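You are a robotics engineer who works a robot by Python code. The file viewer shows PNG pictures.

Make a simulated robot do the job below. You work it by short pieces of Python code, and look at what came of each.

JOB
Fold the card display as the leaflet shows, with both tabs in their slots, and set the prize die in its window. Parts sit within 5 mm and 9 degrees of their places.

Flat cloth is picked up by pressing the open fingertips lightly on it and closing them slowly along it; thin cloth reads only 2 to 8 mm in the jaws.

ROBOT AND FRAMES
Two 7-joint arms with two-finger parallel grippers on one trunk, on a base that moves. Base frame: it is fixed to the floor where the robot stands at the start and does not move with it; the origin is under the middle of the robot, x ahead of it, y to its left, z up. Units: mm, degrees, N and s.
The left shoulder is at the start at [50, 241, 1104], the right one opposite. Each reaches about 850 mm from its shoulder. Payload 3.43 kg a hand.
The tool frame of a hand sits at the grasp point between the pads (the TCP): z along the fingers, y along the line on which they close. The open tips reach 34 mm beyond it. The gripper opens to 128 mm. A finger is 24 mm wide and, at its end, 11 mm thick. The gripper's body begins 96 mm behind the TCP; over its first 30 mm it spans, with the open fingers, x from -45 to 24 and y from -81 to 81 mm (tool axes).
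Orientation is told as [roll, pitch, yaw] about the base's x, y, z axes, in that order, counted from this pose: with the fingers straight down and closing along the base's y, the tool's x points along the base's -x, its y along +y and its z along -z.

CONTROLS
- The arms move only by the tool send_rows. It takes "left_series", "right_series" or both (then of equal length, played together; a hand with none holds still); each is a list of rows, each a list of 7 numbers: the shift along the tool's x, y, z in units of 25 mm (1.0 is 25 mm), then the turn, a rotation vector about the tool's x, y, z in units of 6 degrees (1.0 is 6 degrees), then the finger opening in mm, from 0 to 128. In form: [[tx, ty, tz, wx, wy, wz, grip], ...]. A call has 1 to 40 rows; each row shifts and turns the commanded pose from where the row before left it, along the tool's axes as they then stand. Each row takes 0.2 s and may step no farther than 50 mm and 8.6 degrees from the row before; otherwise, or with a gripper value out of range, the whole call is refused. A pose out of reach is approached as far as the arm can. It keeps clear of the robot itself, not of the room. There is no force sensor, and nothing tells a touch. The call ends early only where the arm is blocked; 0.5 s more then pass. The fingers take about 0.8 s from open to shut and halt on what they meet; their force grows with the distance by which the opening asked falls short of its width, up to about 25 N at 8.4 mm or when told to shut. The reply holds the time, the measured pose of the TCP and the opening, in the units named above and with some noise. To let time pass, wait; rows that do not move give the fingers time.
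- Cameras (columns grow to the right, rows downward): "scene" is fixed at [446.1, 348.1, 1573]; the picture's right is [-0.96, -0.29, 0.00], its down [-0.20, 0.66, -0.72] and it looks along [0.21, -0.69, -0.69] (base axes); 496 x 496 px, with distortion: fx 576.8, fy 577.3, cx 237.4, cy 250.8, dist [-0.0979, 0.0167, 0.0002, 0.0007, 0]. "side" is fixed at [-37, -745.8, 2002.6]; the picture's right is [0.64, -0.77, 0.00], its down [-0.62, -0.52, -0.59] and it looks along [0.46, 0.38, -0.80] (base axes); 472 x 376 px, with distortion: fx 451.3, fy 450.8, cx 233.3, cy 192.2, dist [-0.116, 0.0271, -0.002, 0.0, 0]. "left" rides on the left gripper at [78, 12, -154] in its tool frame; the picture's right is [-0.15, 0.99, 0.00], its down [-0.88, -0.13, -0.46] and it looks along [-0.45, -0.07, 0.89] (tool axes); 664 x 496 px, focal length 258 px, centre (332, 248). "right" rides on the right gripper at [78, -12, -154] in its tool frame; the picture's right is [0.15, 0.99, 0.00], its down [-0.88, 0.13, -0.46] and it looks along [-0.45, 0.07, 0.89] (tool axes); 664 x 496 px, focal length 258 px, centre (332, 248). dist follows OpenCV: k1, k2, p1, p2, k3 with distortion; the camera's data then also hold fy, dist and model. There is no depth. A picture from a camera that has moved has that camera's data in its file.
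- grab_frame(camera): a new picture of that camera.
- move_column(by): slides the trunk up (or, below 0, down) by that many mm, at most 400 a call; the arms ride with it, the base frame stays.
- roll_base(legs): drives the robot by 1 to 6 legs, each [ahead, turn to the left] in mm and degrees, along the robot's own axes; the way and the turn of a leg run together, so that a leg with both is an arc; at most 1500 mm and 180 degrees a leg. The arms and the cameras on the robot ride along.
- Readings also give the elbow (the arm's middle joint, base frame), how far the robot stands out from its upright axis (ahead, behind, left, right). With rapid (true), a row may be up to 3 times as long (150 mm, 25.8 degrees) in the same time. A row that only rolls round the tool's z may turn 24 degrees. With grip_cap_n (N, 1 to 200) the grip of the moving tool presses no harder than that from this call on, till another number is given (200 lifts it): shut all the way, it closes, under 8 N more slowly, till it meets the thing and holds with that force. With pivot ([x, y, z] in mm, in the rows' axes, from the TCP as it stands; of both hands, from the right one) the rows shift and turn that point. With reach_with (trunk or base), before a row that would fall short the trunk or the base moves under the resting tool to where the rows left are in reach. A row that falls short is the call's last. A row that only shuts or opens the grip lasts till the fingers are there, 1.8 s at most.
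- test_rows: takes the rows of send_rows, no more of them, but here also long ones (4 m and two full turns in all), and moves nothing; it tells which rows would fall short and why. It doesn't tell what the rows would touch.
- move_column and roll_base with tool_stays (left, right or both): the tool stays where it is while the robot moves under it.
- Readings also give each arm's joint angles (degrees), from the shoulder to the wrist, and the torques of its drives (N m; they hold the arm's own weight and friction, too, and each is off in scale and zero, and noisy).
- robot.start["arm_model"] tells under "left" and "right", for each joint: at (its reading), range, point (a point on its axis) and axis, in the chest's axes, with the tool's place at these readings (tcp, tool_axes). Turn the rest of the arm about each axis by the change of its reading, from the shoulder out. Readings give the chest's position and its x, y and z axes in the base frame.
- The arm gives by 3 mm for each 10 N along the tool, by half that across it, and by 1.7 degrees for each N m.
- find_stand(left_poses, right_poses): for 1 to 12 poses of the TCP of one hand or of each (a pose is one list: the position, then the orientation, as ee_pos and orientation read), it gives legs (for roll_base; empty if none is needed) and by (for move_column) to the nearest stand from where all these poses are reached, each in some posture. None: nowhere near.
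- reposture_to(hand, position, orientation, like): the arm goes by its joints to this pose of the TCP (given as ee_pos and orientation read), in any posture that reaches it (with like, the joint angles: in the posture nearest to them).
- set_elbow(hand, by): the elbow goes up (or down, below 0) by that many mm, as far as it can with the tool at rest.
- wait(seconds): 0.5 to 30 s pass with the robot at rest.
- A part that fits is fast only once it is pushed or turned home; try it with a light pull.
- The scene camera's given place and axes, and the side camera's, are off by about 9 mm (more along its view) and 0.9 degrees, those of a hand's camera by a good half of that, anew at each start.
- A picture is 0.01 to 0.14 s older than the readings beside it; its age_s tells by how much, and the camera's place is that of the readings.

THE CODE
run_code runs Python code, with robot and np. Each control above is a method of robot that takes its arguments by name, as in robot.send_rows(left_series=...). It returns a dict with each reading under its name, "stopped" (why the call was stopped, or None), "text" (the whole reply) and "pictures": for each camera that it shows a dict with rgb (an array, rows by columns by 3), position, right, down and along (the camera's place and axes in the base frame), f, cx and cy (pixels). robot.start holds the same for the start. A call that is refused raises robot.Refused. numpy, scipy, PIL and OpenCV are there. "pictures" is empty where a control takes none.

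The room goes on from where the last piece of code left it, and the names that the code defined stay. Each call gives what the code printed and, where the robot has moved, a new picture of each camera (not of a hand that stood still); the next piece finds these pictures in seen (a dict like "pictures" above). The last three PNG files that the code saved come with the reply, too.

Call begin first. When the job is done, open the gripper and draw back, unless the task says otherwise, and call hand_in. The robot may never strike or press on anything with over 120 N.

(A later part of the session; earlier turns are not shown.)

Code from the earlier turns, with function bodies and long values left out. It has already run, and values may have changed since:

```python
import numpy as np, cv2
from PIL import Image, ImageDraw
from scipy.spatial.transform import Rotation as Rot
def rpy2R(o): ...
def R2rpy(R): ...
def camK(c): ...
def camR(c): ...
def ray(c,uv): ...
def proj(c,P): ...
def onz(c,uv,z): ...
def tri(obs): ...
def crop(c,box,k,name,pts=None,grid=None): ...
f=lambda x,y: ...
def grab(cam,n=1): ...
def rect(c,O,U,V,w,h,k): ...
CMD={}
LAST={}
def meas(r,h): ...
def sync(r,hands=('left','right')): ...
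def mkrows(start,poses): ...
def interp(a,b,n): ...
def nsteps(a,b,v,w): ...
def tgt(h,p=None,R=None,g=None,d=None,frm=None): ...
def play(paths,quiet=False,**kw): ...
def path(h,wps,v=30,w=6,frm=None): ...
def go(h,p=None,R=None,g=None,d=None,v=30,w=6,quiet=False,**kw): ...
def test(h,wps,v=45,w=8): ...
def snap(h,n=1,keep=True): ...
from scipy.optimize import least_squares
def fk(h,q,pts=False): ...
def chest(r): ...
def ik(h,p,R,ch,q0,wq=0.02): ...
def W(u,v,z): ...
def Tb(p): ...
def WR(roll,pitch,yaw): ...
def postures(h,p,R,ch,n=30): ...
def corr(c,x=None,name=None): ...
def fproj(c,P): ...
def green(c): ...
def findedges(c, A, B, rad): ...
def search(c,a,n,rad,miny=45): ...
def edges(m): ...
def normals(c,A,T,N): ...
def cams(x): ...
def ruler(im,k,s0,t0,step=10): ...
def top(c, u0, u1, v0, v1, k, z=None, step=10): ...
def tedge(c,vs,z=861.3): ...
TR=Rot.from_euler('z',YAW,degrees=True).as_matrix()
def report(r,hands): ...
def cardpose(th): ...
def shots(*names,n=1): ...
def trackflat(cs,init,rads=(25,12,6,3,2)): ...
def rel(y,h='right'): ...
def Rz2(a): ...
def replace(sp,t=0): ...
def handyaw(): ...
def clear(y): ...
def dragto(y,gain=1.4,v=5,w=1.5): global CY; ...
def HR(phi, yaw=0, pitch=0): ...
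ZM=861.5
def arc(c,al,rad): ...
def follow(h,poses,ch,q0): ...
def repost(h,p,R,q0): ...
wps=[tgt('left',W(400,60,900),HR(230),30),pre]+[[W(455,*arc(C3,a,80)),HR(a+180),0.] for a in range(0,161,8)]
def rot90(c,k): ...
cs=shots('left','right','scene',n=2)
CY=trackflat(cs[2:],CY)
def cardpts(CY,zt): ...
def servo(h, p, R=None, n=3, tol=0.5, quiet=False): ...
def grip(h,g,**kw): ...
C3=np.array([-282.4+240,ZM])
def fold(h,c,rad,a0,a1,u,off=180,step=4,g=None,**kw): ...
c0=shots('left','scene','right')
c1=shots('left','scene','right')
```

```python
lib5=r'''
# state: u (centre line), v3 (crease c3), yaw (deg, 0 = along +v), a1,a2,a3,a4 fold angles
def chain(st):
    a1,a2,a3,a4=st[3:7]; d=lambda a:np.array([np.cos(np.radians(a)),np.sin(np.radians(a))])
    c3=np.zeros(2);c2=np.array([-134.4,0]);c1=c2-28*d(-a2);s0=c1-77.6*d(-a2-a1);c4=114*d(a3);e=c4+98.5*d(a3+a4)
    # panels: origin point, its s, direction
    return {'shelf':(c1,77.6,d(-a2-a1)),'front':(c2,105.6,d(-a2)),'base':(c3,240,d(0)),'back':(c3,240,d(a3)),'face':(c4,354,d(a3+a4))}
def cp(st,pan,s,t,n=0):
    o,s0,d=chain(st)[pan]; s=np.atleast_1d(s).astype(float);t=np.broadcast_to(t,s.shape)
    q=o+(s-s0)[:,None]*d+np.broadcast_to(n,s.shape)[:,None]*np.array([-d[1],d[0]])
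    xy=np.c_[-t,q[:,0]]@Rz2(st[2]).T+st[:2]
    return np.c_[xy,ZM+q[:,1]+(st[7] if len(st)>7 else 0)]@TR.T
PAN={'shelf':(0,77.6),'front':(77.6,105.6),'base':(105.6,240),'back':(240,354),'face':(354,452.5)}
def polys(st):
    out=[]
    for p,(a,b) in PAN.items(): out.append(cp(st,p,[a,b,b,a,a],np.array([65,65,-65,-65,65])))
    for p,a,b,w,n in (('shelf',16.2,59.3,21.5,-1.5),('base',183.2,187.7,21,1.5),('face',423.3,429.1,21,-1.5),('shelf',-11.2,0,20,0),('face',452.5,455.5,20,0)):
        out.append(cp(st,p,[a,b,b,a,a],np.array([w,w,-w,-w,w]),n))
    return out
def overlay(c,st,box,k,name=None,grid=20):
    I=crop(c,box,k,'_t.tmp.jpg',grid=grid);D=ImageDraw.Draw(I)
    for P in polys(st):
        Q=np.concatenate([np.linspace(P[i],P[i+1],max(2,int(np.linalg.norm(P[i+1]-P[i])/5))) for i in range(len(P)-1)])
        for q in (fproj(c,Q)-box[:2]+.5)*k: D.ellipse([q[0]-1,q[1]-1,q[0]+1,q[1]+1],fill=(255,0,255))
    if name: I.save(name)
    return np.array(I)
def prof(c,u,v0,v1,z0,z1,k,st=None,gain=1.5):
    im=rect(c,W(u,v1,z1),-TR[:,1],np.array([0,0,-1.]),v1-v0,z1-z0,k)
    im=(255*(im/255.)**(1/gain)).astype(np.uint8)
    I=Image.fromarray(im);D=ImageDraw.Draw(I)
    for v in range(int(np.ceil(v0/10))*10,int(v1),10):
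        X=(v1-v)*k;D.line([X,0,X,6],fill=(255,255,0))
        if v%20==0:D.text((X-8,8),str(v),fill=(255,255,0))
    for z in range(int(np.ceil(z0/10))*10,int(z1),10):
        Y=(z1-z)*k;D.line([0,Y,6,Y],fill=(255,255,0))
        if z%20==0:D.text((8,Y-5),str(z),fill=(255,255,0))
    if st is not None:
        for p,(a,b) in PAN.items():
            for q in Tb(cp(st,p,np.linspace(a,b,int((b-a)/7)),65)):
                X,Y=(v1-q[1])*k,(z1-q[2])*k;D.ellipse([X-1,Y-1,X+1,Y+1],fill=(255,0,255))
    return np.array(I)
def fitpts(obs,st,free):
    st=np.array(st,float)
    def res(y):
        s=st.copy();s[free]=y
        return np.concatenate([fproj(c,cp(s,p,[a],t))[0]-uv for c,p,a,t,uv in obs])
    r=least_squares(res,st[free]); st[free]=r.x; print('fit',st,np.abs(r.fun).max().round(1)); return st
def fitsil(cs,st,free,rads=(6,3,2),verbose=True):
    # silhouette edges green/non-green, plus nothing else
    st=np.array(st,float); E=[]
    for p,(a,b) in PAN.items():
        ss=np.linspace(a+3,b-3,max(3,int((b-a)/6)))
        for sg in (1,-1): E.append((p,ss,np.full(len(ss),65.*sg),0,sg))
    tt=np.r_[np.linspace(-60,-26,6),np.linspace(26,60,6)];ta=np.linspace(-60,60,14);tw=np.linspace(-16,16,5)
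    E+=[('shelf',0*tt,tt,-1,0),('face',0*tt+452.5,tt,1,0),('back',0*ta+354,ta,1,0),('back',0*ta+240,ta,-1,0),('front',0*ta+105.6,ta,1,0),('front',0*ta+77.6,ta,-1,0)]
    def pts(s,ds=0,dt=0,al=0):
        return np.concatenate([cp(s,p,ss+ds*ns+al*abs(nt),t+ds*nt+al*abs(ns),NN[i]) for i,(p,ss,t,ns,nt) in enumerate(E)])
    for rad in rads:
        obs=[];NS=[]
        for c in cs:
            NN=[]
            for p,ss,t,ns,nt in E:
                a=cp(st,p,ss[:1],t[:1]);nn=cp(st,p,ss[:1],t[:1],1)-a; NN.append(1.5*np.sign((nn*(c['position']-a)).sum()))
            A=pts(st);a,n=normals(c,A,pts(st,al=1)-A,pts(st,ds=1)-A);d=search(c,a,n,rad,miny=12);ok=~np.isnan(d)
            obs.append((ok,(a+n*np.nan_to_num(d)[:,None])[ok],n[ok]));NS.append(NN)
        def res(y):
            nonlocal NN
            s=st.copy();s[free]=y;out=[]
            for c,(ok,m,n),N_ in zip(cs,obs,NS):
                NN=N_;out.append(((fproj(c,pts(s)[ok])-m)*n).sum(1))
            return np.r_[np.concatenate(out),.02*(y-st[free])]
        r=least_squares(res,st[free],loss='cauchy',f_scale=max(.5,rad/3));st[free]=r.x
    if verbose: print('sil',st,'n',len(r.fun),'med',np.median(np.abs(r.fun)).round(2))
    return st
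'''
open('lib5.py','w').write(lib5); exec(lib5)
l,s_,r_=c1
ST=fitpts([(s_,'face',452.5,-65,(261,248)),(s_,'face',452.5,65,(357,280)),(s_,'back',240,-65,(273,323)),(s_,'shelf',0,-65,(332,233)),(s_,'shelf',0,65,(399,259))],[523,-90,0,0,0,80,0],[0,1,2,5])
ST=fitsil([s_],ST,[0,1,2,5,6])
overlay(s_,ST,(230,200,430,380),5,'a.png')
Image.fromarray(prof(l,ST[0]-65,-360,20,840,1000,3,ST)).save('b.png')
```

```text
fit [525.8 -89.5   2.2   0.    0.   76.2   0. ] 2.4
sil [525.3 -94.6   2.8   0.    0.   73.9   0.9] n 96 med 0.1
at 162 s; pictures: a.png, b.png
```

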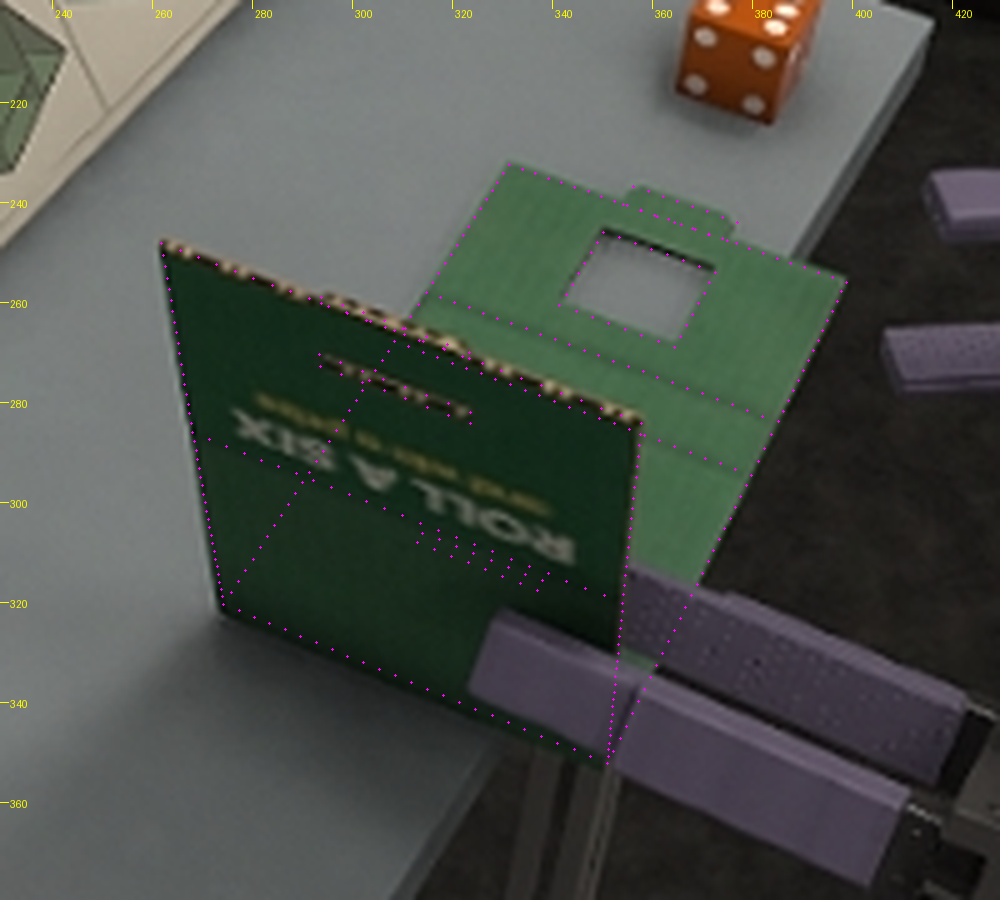

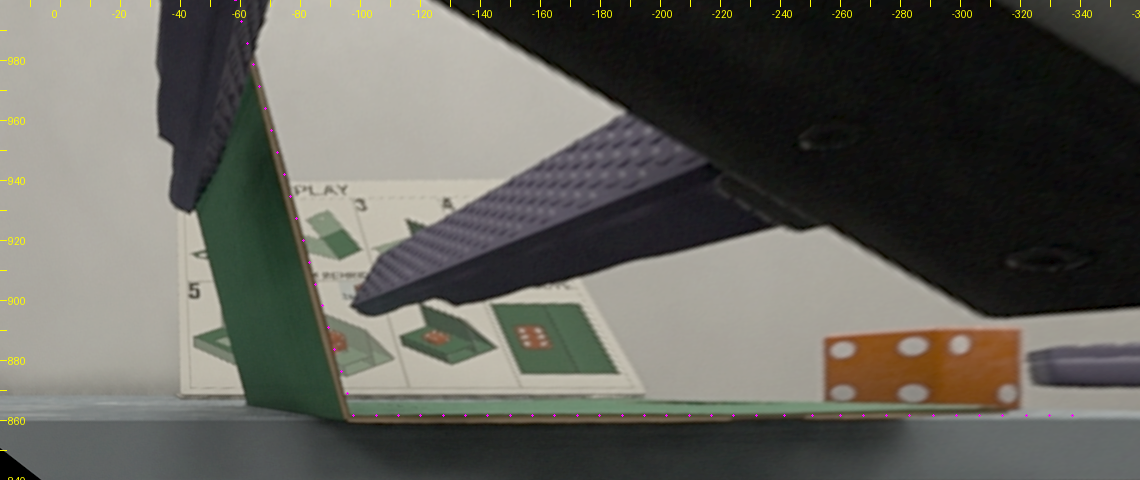

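```python
def pinchpose(st,pan,s,off=180,t=69):
    o,s0,d=chain(st)[pan]; al=np.degrees(np.arctan2(d[1],d[0]))
    return cp(st,pan,[s],t)[0],HR(al+off,st[2])
ST[6]=0
p,R=pinchpose(ST,'back',338)
go('left',p,R,v=8,w=5); servo('left',p)
go('left',g=25,quiet=True)
grip('left',0,grip_cap_n=20)
S1=np.array([523,-45,0,0,0,74,0.])
p,R=pinchpose(S1,'back',338)
go('left',p,R,v=6,w=1)
cs=shots('scene','left'); ST=fitsil(cs[:1],S1,[0,1,2,5,6])
Image.fromarray(prof(cs[1],ST[0]-65,-300,40,840,1000,3,ST)).save('b.png')
```

```text
left T [455.9 -71.  957.3] grip 69.8 err [ 0.9 -0.   1.6] rot [-0.1 -0.2  0.2] q [30, 11, -60, 111, -48, -75, 81]
servo left [454.4 -71.3 956.8] cmd [454.3 -70.5 955.1]
left T [454.5 -71.1 956.6] grip 1.8 err [ 0.2 -0.7  1.5] rot [-0.  -0.1  0.1] q [30, 11, -60, 111, -48, -75, 81]
left T [455.2 -17.  955.9] grip 1.8 err [1.2 1.  0.2] rot [-0.2 -0.   0.2] q [28, 22, -55, 119, -42, -69, 82]
sil [524.2 -47.6   0.    0.    0.   73.    0.9] n 111 med 0.13
at 171 s; pictures: scene, left, side, b.png
```

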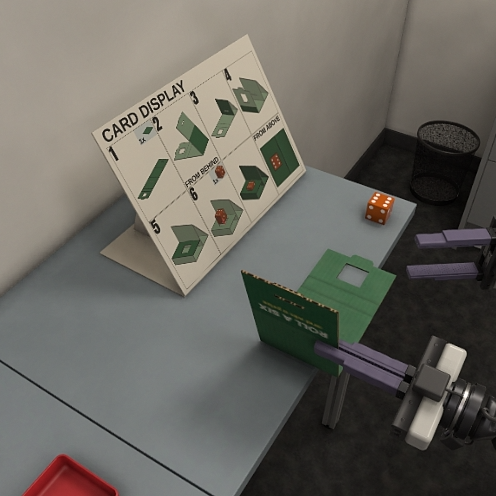

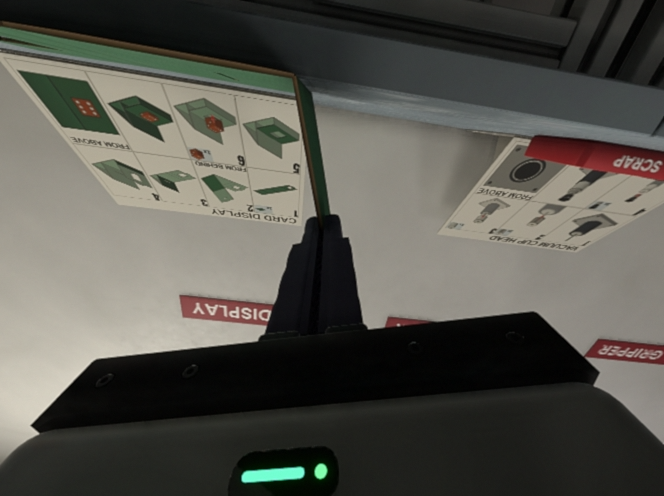

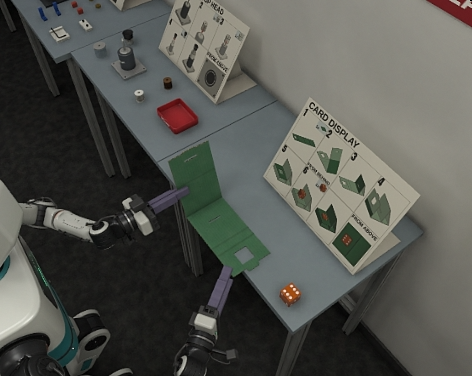

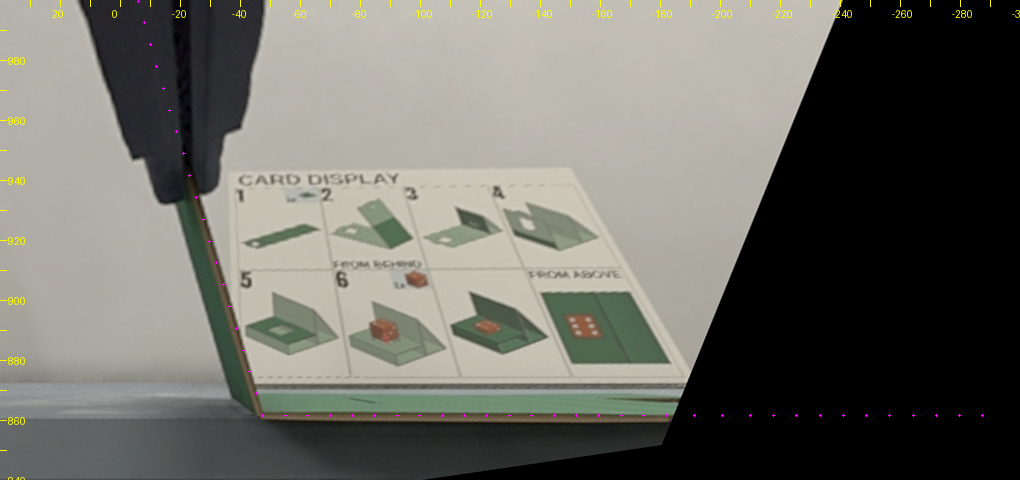

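```python
C3=np.array([-45,ZM+.3])
fold('left',C3,98,74,150,454)
fold('left',C3,98,150,166,454,step=2)
robot.wait(seconds=2)
cs=shots('scene','left','right')
Image.fromarray(np.hstack([cs[0]['rgb'],cs[2]['rgb']])).save('a.png')
Image.fromarray(prof(cs[1],ST[0]-65,-300,40,840,1000,3,np.array([524,-45,0,0,0,166,0]))).save('b.png')
fold('left',C3,98,166,118,454)
```

```text
left T [ 455.4 -127.8  921.7] grip 5.1 err [ 1.4  2.  10.9] rot [-1.5 -2.   0.7] q [45, 10, -80, 99, -45, -84, 25]
  tq [1.63, -1.5, -1.32, 1.51, 3.71, 1.01, -0.6]
left T [ 453.4 -137.1  918.1] grip 13.5 err [-0.6  3.  32.6] rot [-2.  -5.9  1. ] q [48, 8, -86, 95, -48, -86, 15]
  tq [-12.96, 1.58, -9.5, -5.17, 13.01, 3.37, -0.55]
left T [455.6 -90.8 949.8] grip 1.9 err [1.6 0.2 1.5] rot [-0.2 -0.3  0. ] q [40, 15, -70, 109, -43, -80, 46]
  tq [9.5, -2.08, 3.8, 5.37, -1.23, 0.28, 0.09]
at 183 s; pictures: scene, left, side, a.png, b.png
```

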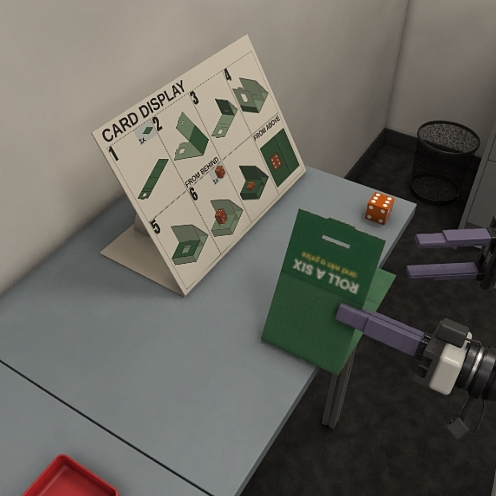

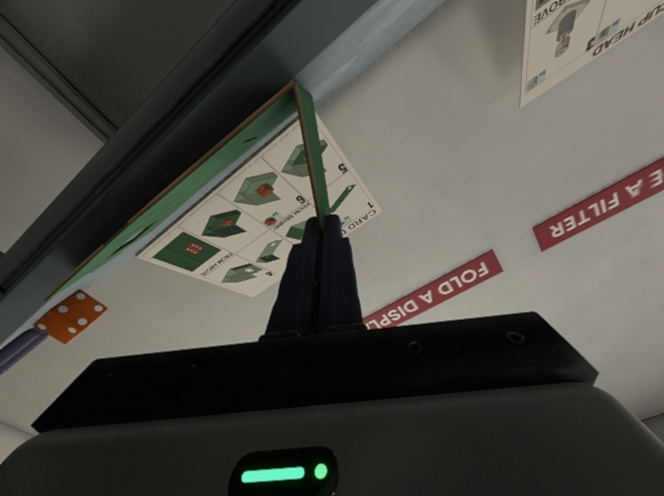

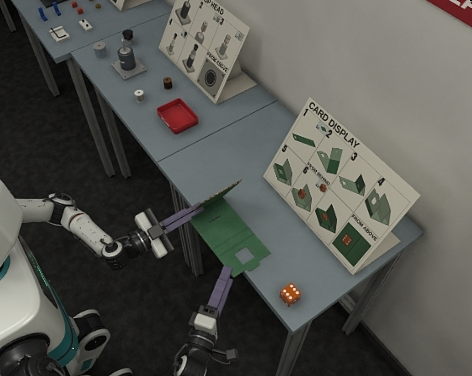

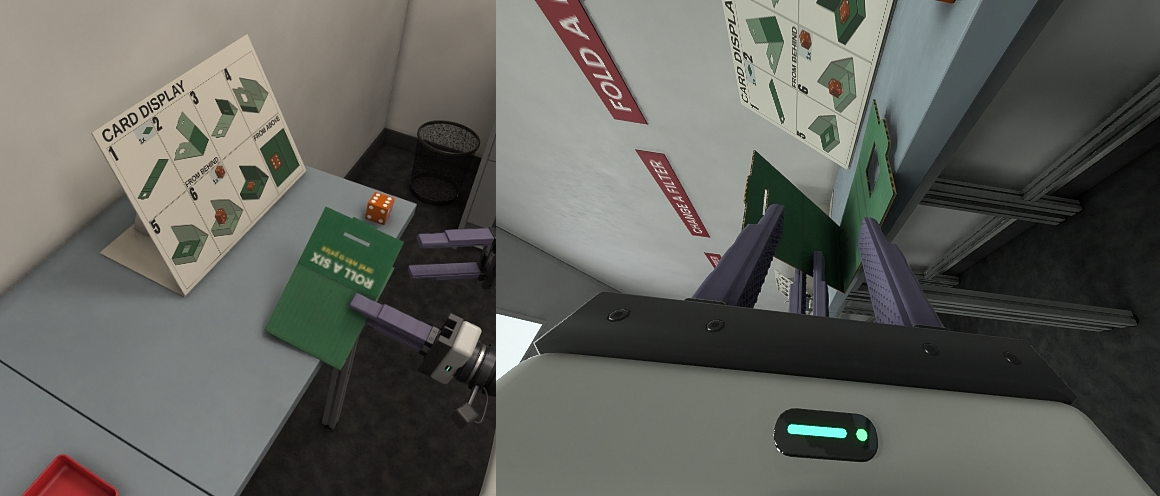

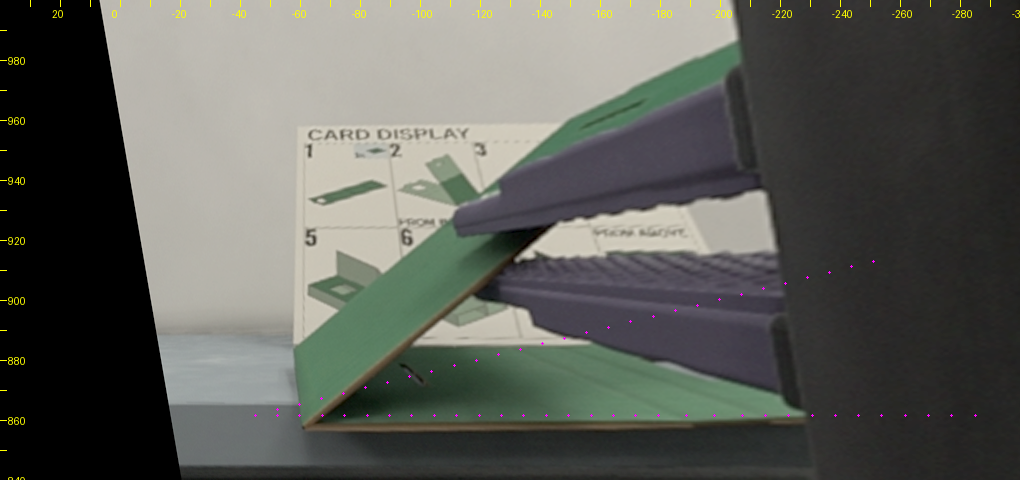

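```python
fold('left',C3,98,118,92,454)
grip('left',12)
cs=shots('scene','left'); ST=fitsil(cs[:1],[524,-47,0,0,0,92,0],[0,1,2,5,6],rads=(10,6,3,2))
a=prof(cs[1],ST[0]-65,-300,40,840,1000,3,ST)
grip('left',40); robot.wait(seconds=1)
cs=shots('scene','left'); ST=fitsil(cs[:1],ST,[0,1,2,5,6],rads=(10,6,3,2))
Image.fromarray(np.vstack([a,prof(cs[1],ST[0]-65,-300,40,840,1000,3,ST)])).save('b.png')
overlay(cs[0],ST,(230,200,430,390),5,'a.png');
```

```text
left T [454.7 -49.  960.4] grip 1.9 err [ 0.7 -0.5  0.7] rot [-0.  -0.3 -0. ] q [33, 20, -61, 116, -42, -74, 66]
  tq [9.08, -0.98, 3.51, 5.75, -1.19, 0.51, 0.19]
left T [454.7 -49.1 960.2] grip 11.7 err [ 0.7 -0.6  0.5] rot [-0.  -0.3 -0. ] q [33, 20, -61, 116, -42, -74, 66]
sil [521.9 -36.6  -1.3   0.    0.   98.9   0.8] n 111 med 0.13
left T [454.7 -49.1 960.2] grip 39.9 err [ 0.7 -0.6  0.5] rot [-0.  -0.2 -0. ] q [33, 20, -61, 116, -42, -74, 66]
sil [521.9 -36.8  -1.2   0.    0.   98.8   0.9] n 113 med 0.13
at 188 s; pictures: scene, left, side, b.png, a.png
```

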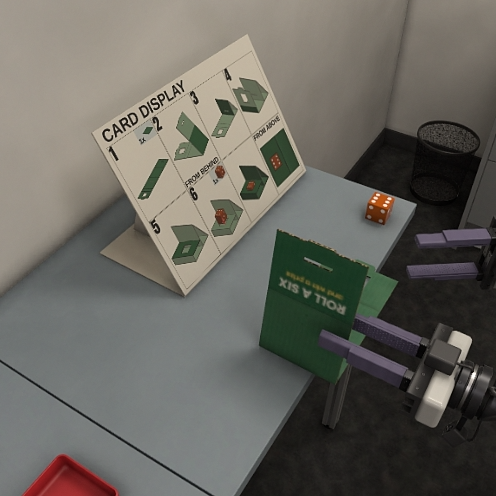

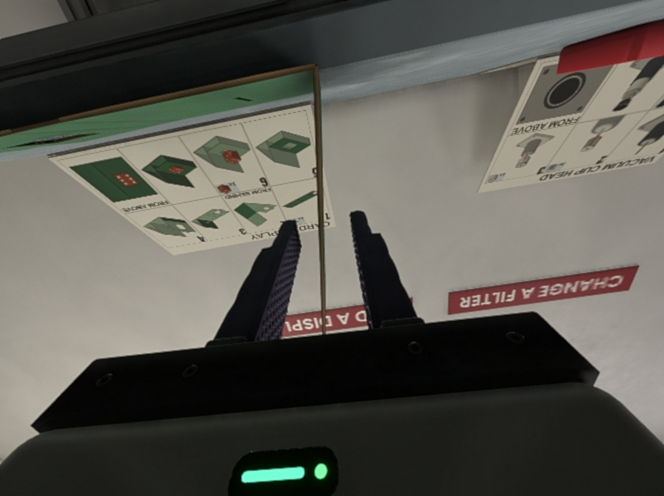

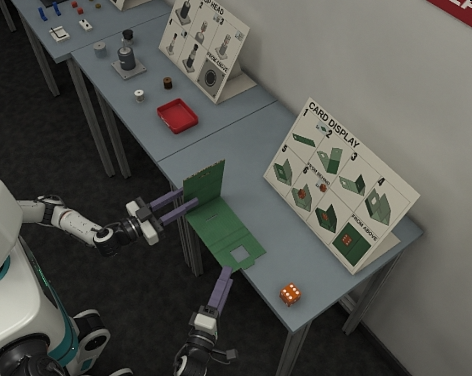

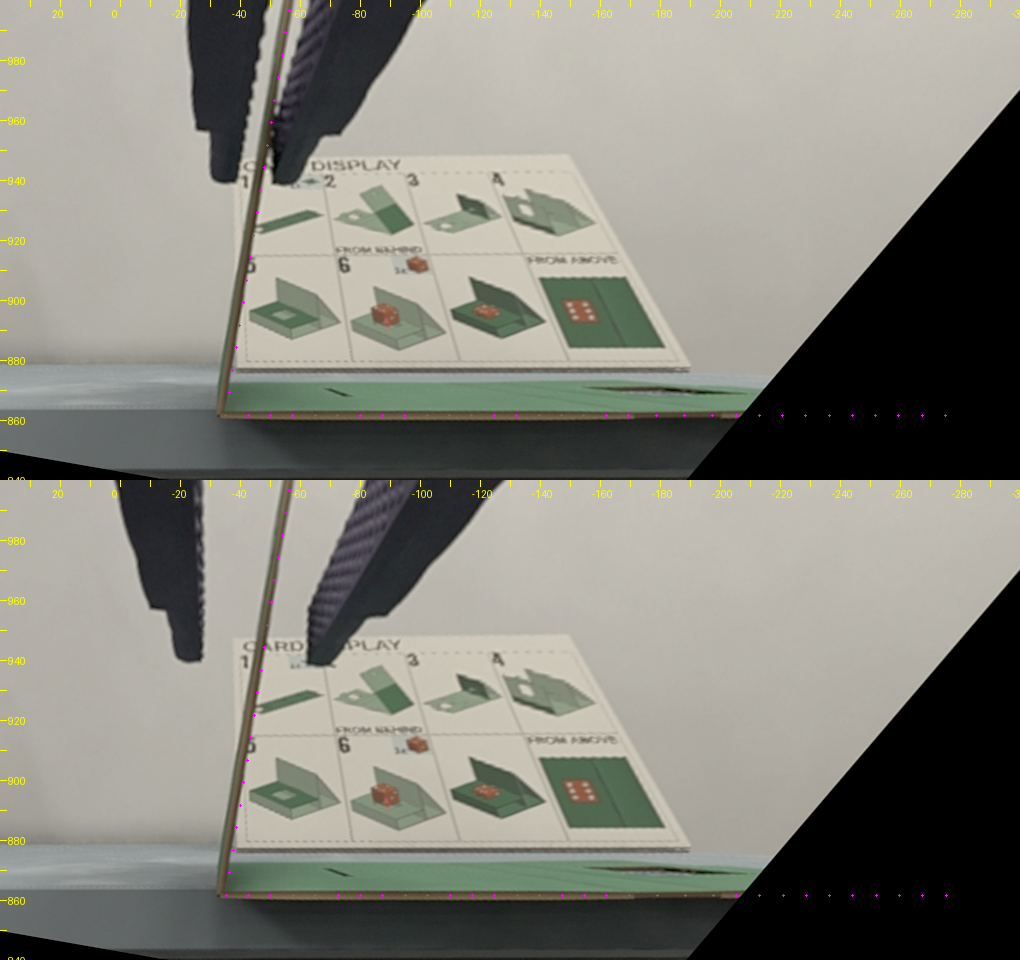

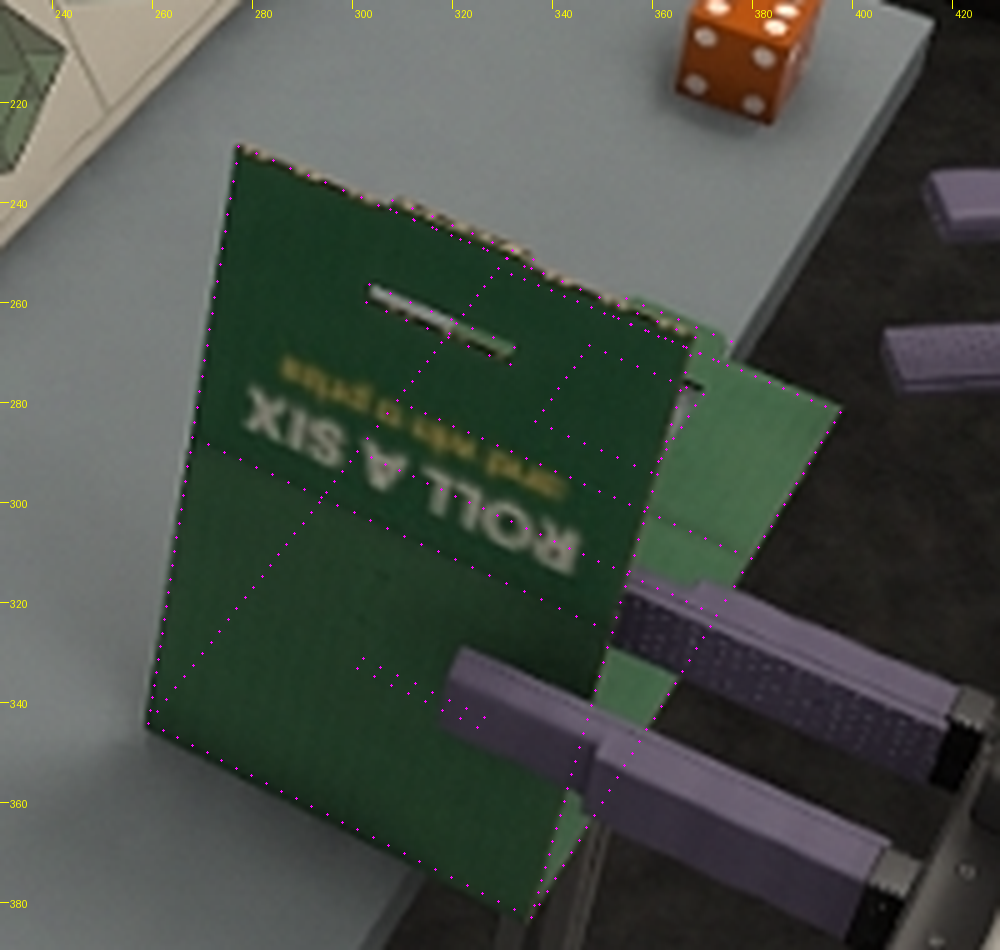

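```python
ST[6]=.8; ST[1]=-36.2; ST[5]=99
pB=cp(ST,'base',[116],60)[0]; RB=HR(180,50); print(Tb(pB))
zB=RB[:,2]
wB=[tgt('right',pB-75*zB,RB,26),tgt('right',pB,RB,26)]
print(test('right',wB))
p,R=pinchpose(ST,'face',416)
wA=[tgt('left',p,R,40)]
for a in range(0,152,10):
    s_=ST.copy();s_[6]=a; wA.append([*pinchpose(s_,'face',416),0.])
for a in (105,112,118.5):
    s_=ST.copy();s_[6]=151.5;s_[5]=a; wA.append([*pinchpose(s_,'face',416),0.])
print(test('left',wA))
play({'right':path('right',wB[:1],v=20),'left':path('left',wA[:1],v=12)})
```

```text
[ 459.2 -158.9  861.5]
every row is in reach
every row is in reach
right T [ 411.1 -215.8  860.2] grip 25.9 err [ 0.1  0.5 -1.3] rot [-0.   0.1  0.3] q [44, 58, -80, 106, -119, -22, 87]
left T [ 453.9  -63.4 1037.2] grip 39.9 err [ 1.7 -0.3  2. ] rot [-0.3  0.1 -0.1] q [43, 16, -60, 121, -32, -82, 50]
at 190 s; pictures: scene, right, left, side
```

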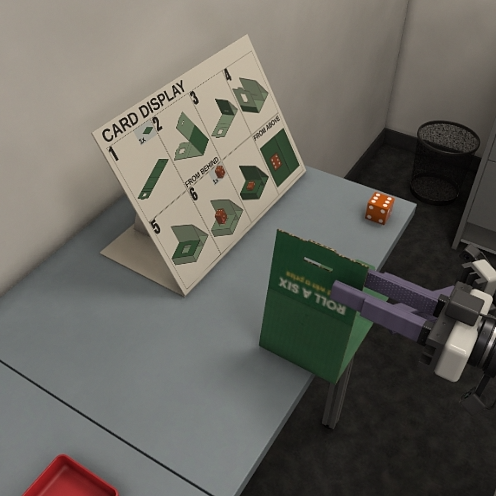

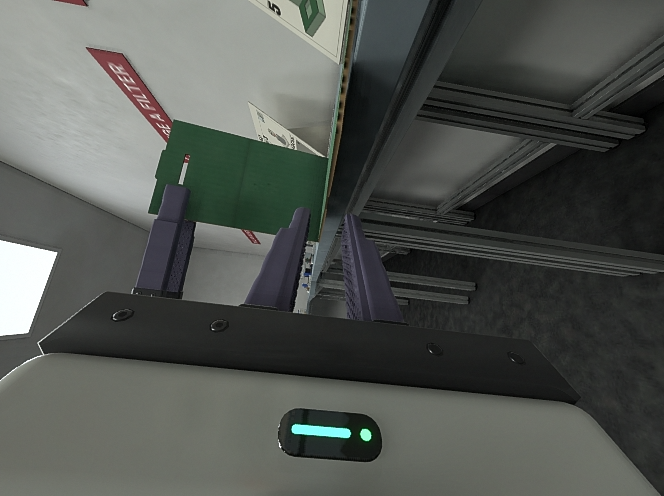

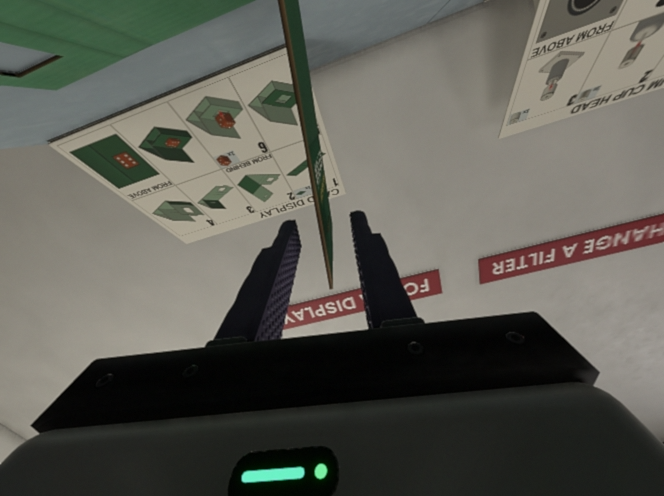

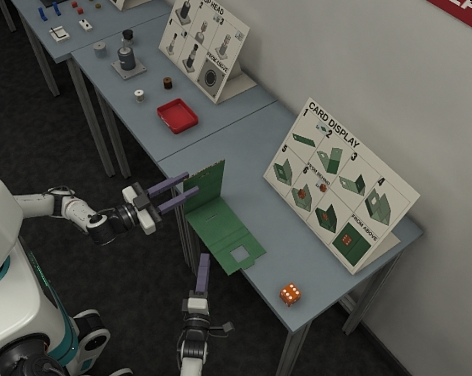

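```python
play({'right':path('right',wB[1:],v=10)}); servo('right',pB,RB)
grip('right',0,grip_cap_n=200)
cs=shots('scene','left','right',n=2); ST=fitsil(cs,ST,[0,1,2,5,6],rads=(4,3,2))
Image.fromarray(prof(cs[1],ST[0]-65,-200,20,900,1100,4,ST)).save('b.png')
overlay(cs[2],ST,(130,60,430,330),4,'a.png');
report(LAST['r'],['left','right'])
```

```text
right T [ 459.2 -156.3  860. ] grip 25.9 err [ 0.   2.6 -1.5] rot [-0.   0.1  0.3] q [46, 45, -78, 96, -115, -16, 83]
servo right [ 459.6 -159.6  861.8] cmd [ 460.1 -160.9  862.7]
right T [ 459.5 -159.6  862. ] grip 2.7 err [-0.6  1.3 -0.7] rot [-0.1  0.2  0.1] q [45, 45, -76, 97, -114, -15, 81]
sil [521.2 -35.7  -1.    0.    0.   98.5   1.5] n 319 med 0.54
left T [ 453.9  -63.5 1036.9] grip 39.9 err [ 1.6 -0.5  1.7] rot [-0.3  0.1 -0. ] q [43, 16, -60, 121, -32, -82, 50]
right T [ 459.5 -159.6  862. ] grip 2.7 err [-0.6  1.3 -0.7] rot [-0.1  0.2  0.1] q [45, 45, -76, 97, -114, -15, 81]
at 195 s; pictures: scene, right, side, b.png, a.png
```

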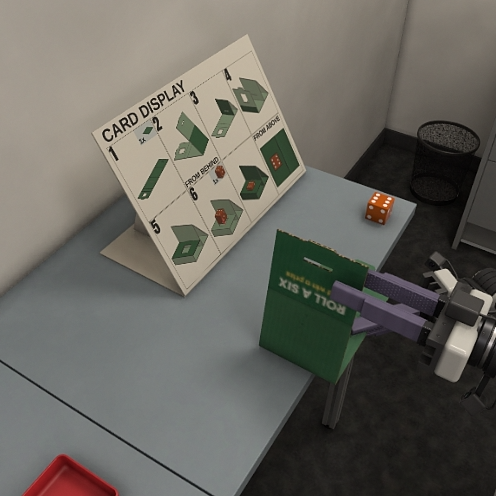

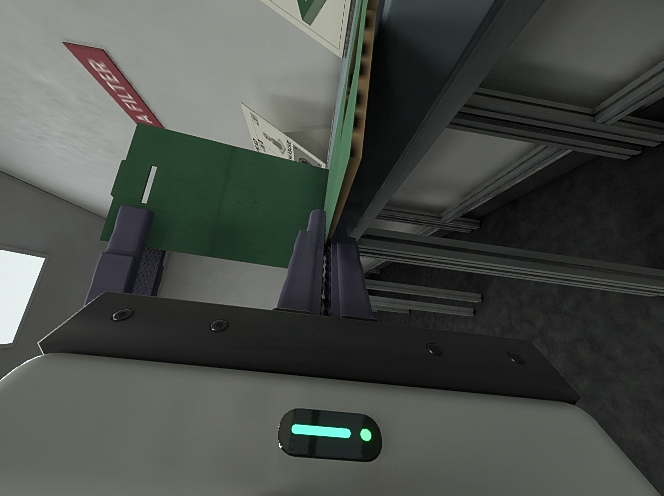

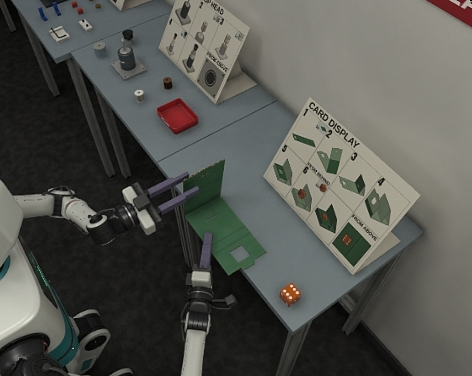

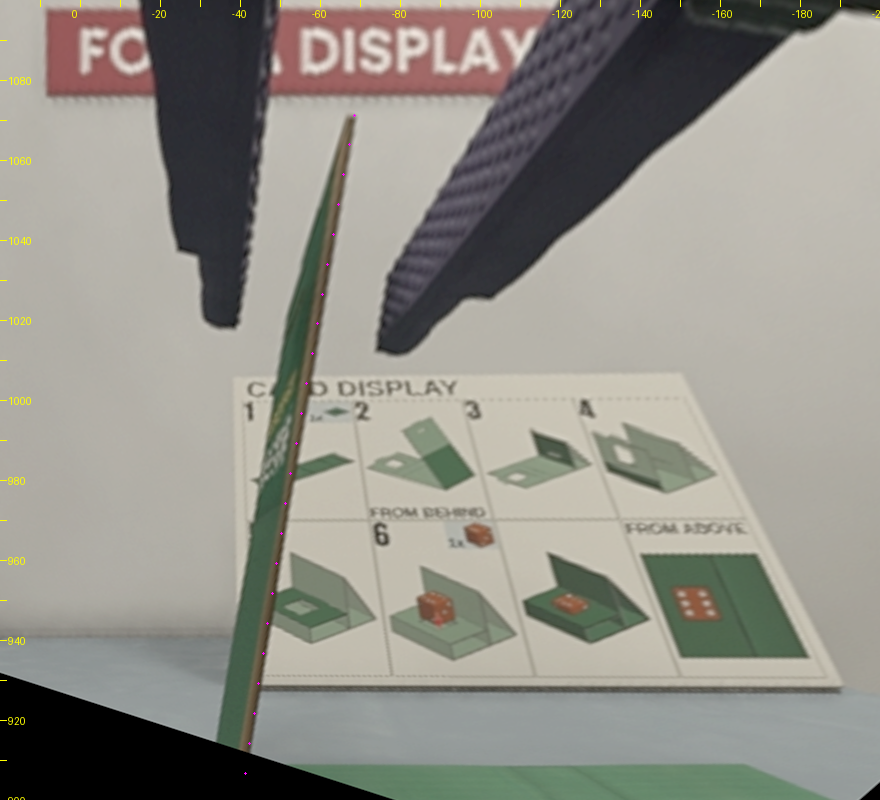

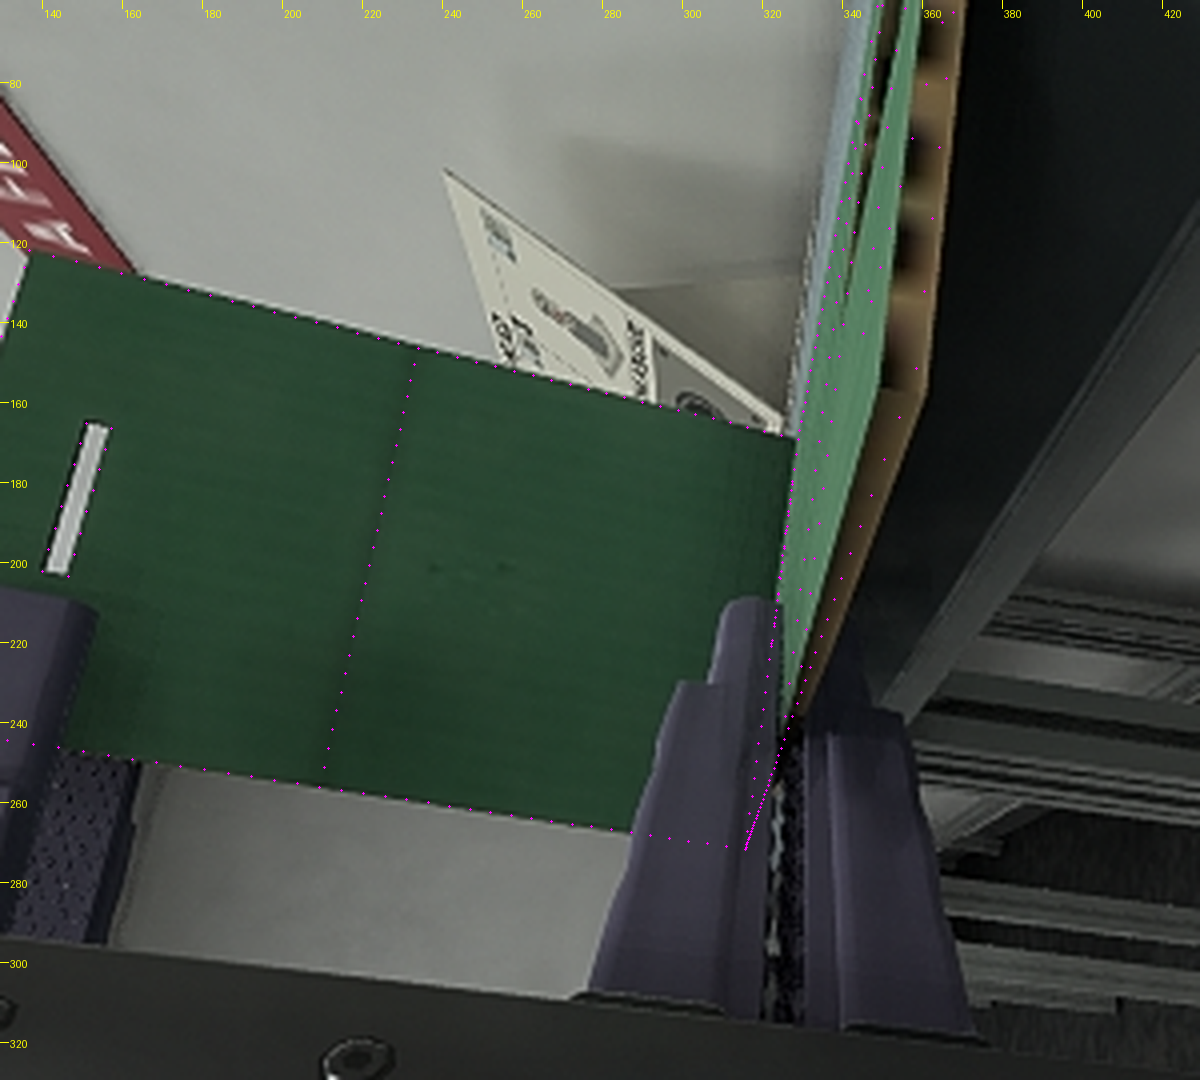

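```python
ST=np.array([521.3,-35.6,-1.0,0,0,98.6,1.2])
p,R=pinchpose(ST,'face',416)
go('left',p,R,quiet=True); servo('left',p,R)
grip('left',0,grip_cap_n=20)
def setst(st,**kw):
    s=np.array(st,float)
    for k,v in kw.items(): s[{'u':0,'v':1,'yaw':2,'a1':3,'a2':4,'a3':5,'a4':6}[k]]=v
    return s
def foldto(h,pan,s,st1,off=180,t=69,chunk=12,step=3,lim=3.5,d=(0,0,0),glim=3.6):
    global ST
    st0=ST.copy(); span=np.abs(st1-st0).max(); n=max(1,int(np.ceil(span/step))); per=max(1,int(chunk/step))
    sts=[st0+(st1-st0)*i/n for i in range(1,n+1)]
    for i in range(0,n,per):
        ps=[]
        for s_ in sts[i:i+per]:
            p,R=pinchpose(s_,pan,s,off,t); ps.append([p+W(*d),R,CMD[h][2]])
        r=play({h:ps},quiet=True); ST=sts[i:i+per][-1].copy()
        e=Tb(meas(r,h)[0]-CMD[h][0]); o='right' if h=='left' else 'left'; e2=Tb(meas(r,o)[0]-CMD[o][0])
        er=Tb(np.degrees(Rot.from_matrix(meas(r,h)[1]@CMD[h][1].T).as_rotvec()))
        print(ST[3:7],'err',e,'rot',er,'g',r[h+'_grip_width'],'| other',e2,r[o+'_grip_width'],'tq',r[h+'_joint torques'][4:],'q',np.round(r[h+'_joint angles']).astype(int).tolist())
        if np.linalg.norm(e)>lim or (CMD[h][2]<1 and r[h+'_grip_width']>glim): print('HALT'); return False
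    return True
foldto('left','face',416,setst(ST,a4=90))
```

```text
servo left [ 452.2  -61.1 1036.5] cmd [ 450.9  -61.3 1035.1]
left T [ 451.2  -62.2 1035.6] grip 2.4 err [ 0.3 -0.8  0.5] rot [0.  0.2 0. ] q [43, 16, -60, 121, -32, -83, 49]
[ 0.   0.  98.6 13. ] err [ 0.9 -0.8  1.7] rot [-0.4  0.4 -0.1] g 2.4 | other [-0.6  2.3 -1.2] 2.7 tq [-1.35, 0.43, -0.07] q [46, 15, -63, 119, -32, -84, 41]
[ 0.   0.  98.6 24.9] err [ 0.6 -1.   2.6] rot [-0.4  0.3 -0.1] g 2.4 | other [-0.7  2.4 -1.2] 2.7 tq [-1.62, 0.3, -0.14] q [49, 15, -67, 117, -32, -86, 33]
[ 0.   0.  98.6 36.7] err [ 0.9 -1.1  1.4] rot [-0.5  0.1  0.1] g 2.4 | other [-0.7  2.5 -1.2] 2.7 tq [-1.35, 0.09, -0.14] q [51, 14, -71, 115, -32, -88, 24]
[ 0.   0.  98.6 48.6] err [0.2 0.4 1.7] rot [-0.6  0.1  0. ] g 2.4 | other [-0.7  2.4 -1.1] 2.7 tq [-1.14, -0.02, -0.08] q [54, 14, -76, 114, -31, -90, 17]
[ 0.   0.  98.6 60.4] err [-0.1 -0.5 -0.1] rot [-0.4  0.1  0.2] g 2.4 | other [-0.6  2.4 -1.1] 2.7 tq [-1.16, -0.02, 0.0] q [56, 14, -79, 112, -31, -91, 9]
[ 0.   0.  98.6 72.2] err [ 1.2 -0.   0.1] rot [-0.3  0.   0.2] g 2.4 | other [-0.7  2.3 -1.1] 2.7 tq [-0.93, -0.24, -0.04] q [58, 14, -84, 110, -30, -92, 1]
[ 0.   0.  98.6 84.1] err [ 0.6 -0.1  1.4] rot [-0.2 -0.2  0.2] g 2.4 | other [-0.7  2.3 -1.1] 2.7 tq [-0.95, -0.22, -0.03] q [60, 14, -88, 109, -29, -92, -7]
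[ 0.   0.  98.6 90. ] err [ 2.  -0.3  1.3] rot [-0.4  0.   0.2] g 2.4 | other [-0.8  2.2 -1.1] 2.7 tq [-1.33, -0.23, -0.05] q [61, 14, -89, 109, -29, -93, -11]
at 208 s; pictures: scene, left, side
```

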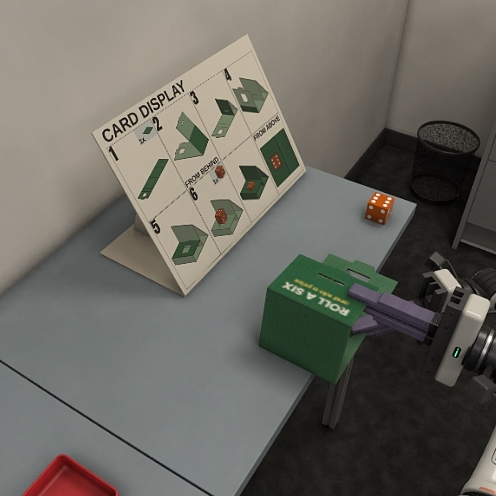

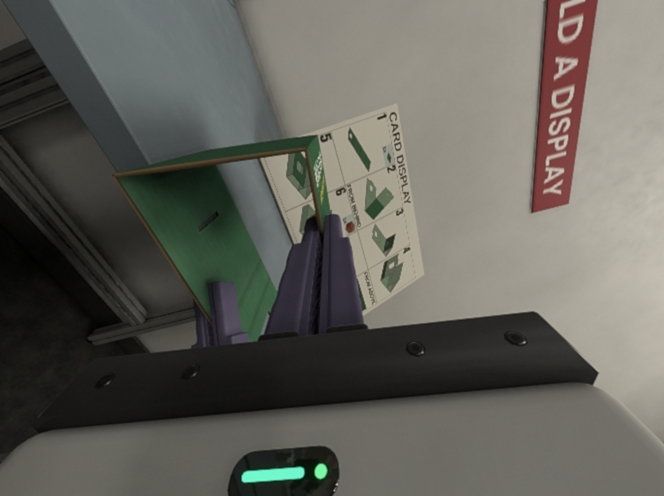

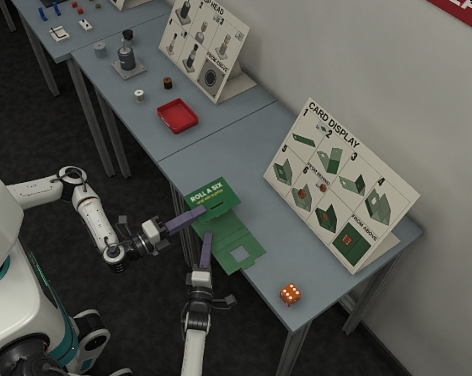

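```python
ok=foldto('left','face',416,setst(ST,a4=126))
if ok: ok=foldto('left','face',416,setst(ST,a4=150,a3=102),chunk=6)
cs=shots('scene','left','right',n=2)
Image.fromarray(prof(cs[1],ST[0]-65,-180,0,840,1000,6,ST)).save('b.png')
overlay(cs[2],ST,(200,60,400,300),4,'a.png');
overlay(cs[1],ST,(200,100,400,330),5,'c.png');
```

```text
[  0.    0.   98.6 102. ] err [-0.1 -0.9  0.4] rot [-0.2  0.   0.2] g 2.4 | other [-0.8  2.3 -1. ] 2.7 tq [-1.26, -0.33, 0.0] q [64, 15, -94, 108, -27, -94, -19]
[  0.    0.   98.6 114. ] err [1.3 0.1 1.5] rot [-0.2  0.   0.1] g 2.4 | other [-0.5  2.2 -0.9] 2.7 tq [-1.16, -0.38, -0.03] q [65, 16, -97, 108, -26, -94, -27]
[  0.    0.   98.6 126. ] err [ 0.9 -1.   1.8] rot [-0.1 -0.1  0.1] g 2.4 | other [-0.9  2.3 -1.1] 2.7 tq [-1.54, -0.47, 0.05] q [67, 17, -101, 108, -26, -95, -35]
[  0.    0.   99.4 132. ] err [ 0.9 -0.7  1.3] rot [-0.3 -0.1  0.2] g 2.4 | other [-1.   2.3 -0.9] 2.7 tq [-1.2, -0.51, -0.02] q [69, 17, -104, 108, -25, -95, -39]
[  0.    0.  100.3 138. ] err [ 0.5 -0.6  1.4] rot [-0.4 -0.1 -0.1] g 2.4 | other [-1.   2.3 -0.8] 2.7 tq [-1.22, -0.42, -0.02] q [70, 17, -106, 108, -24, -96, -44]
[  0.    0.  101.2 144. ] err [1.2 1.7 2.4] rot [-0.4 -0.2 -0.1] g 2.4 | other [-1.3  2.1 -1.1] 2.7 tq [-1.26, -0.46, 0.08] q [72, 18, -108, 108, -24, -96, -49]
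[  0.   0. 102. 150.] err [0.3 0.3 0.5] rot [-0.2 -0.1 -0.1] g 2.4 | other [-1.1  2.  -0.9] 2.7 tq [-1.43, -0.67, 0.08] q [73, 18, -110, 108, -23, -96, -54]
at 215 s; pictures: scene, left, side, b.png, a.png, c.png
```

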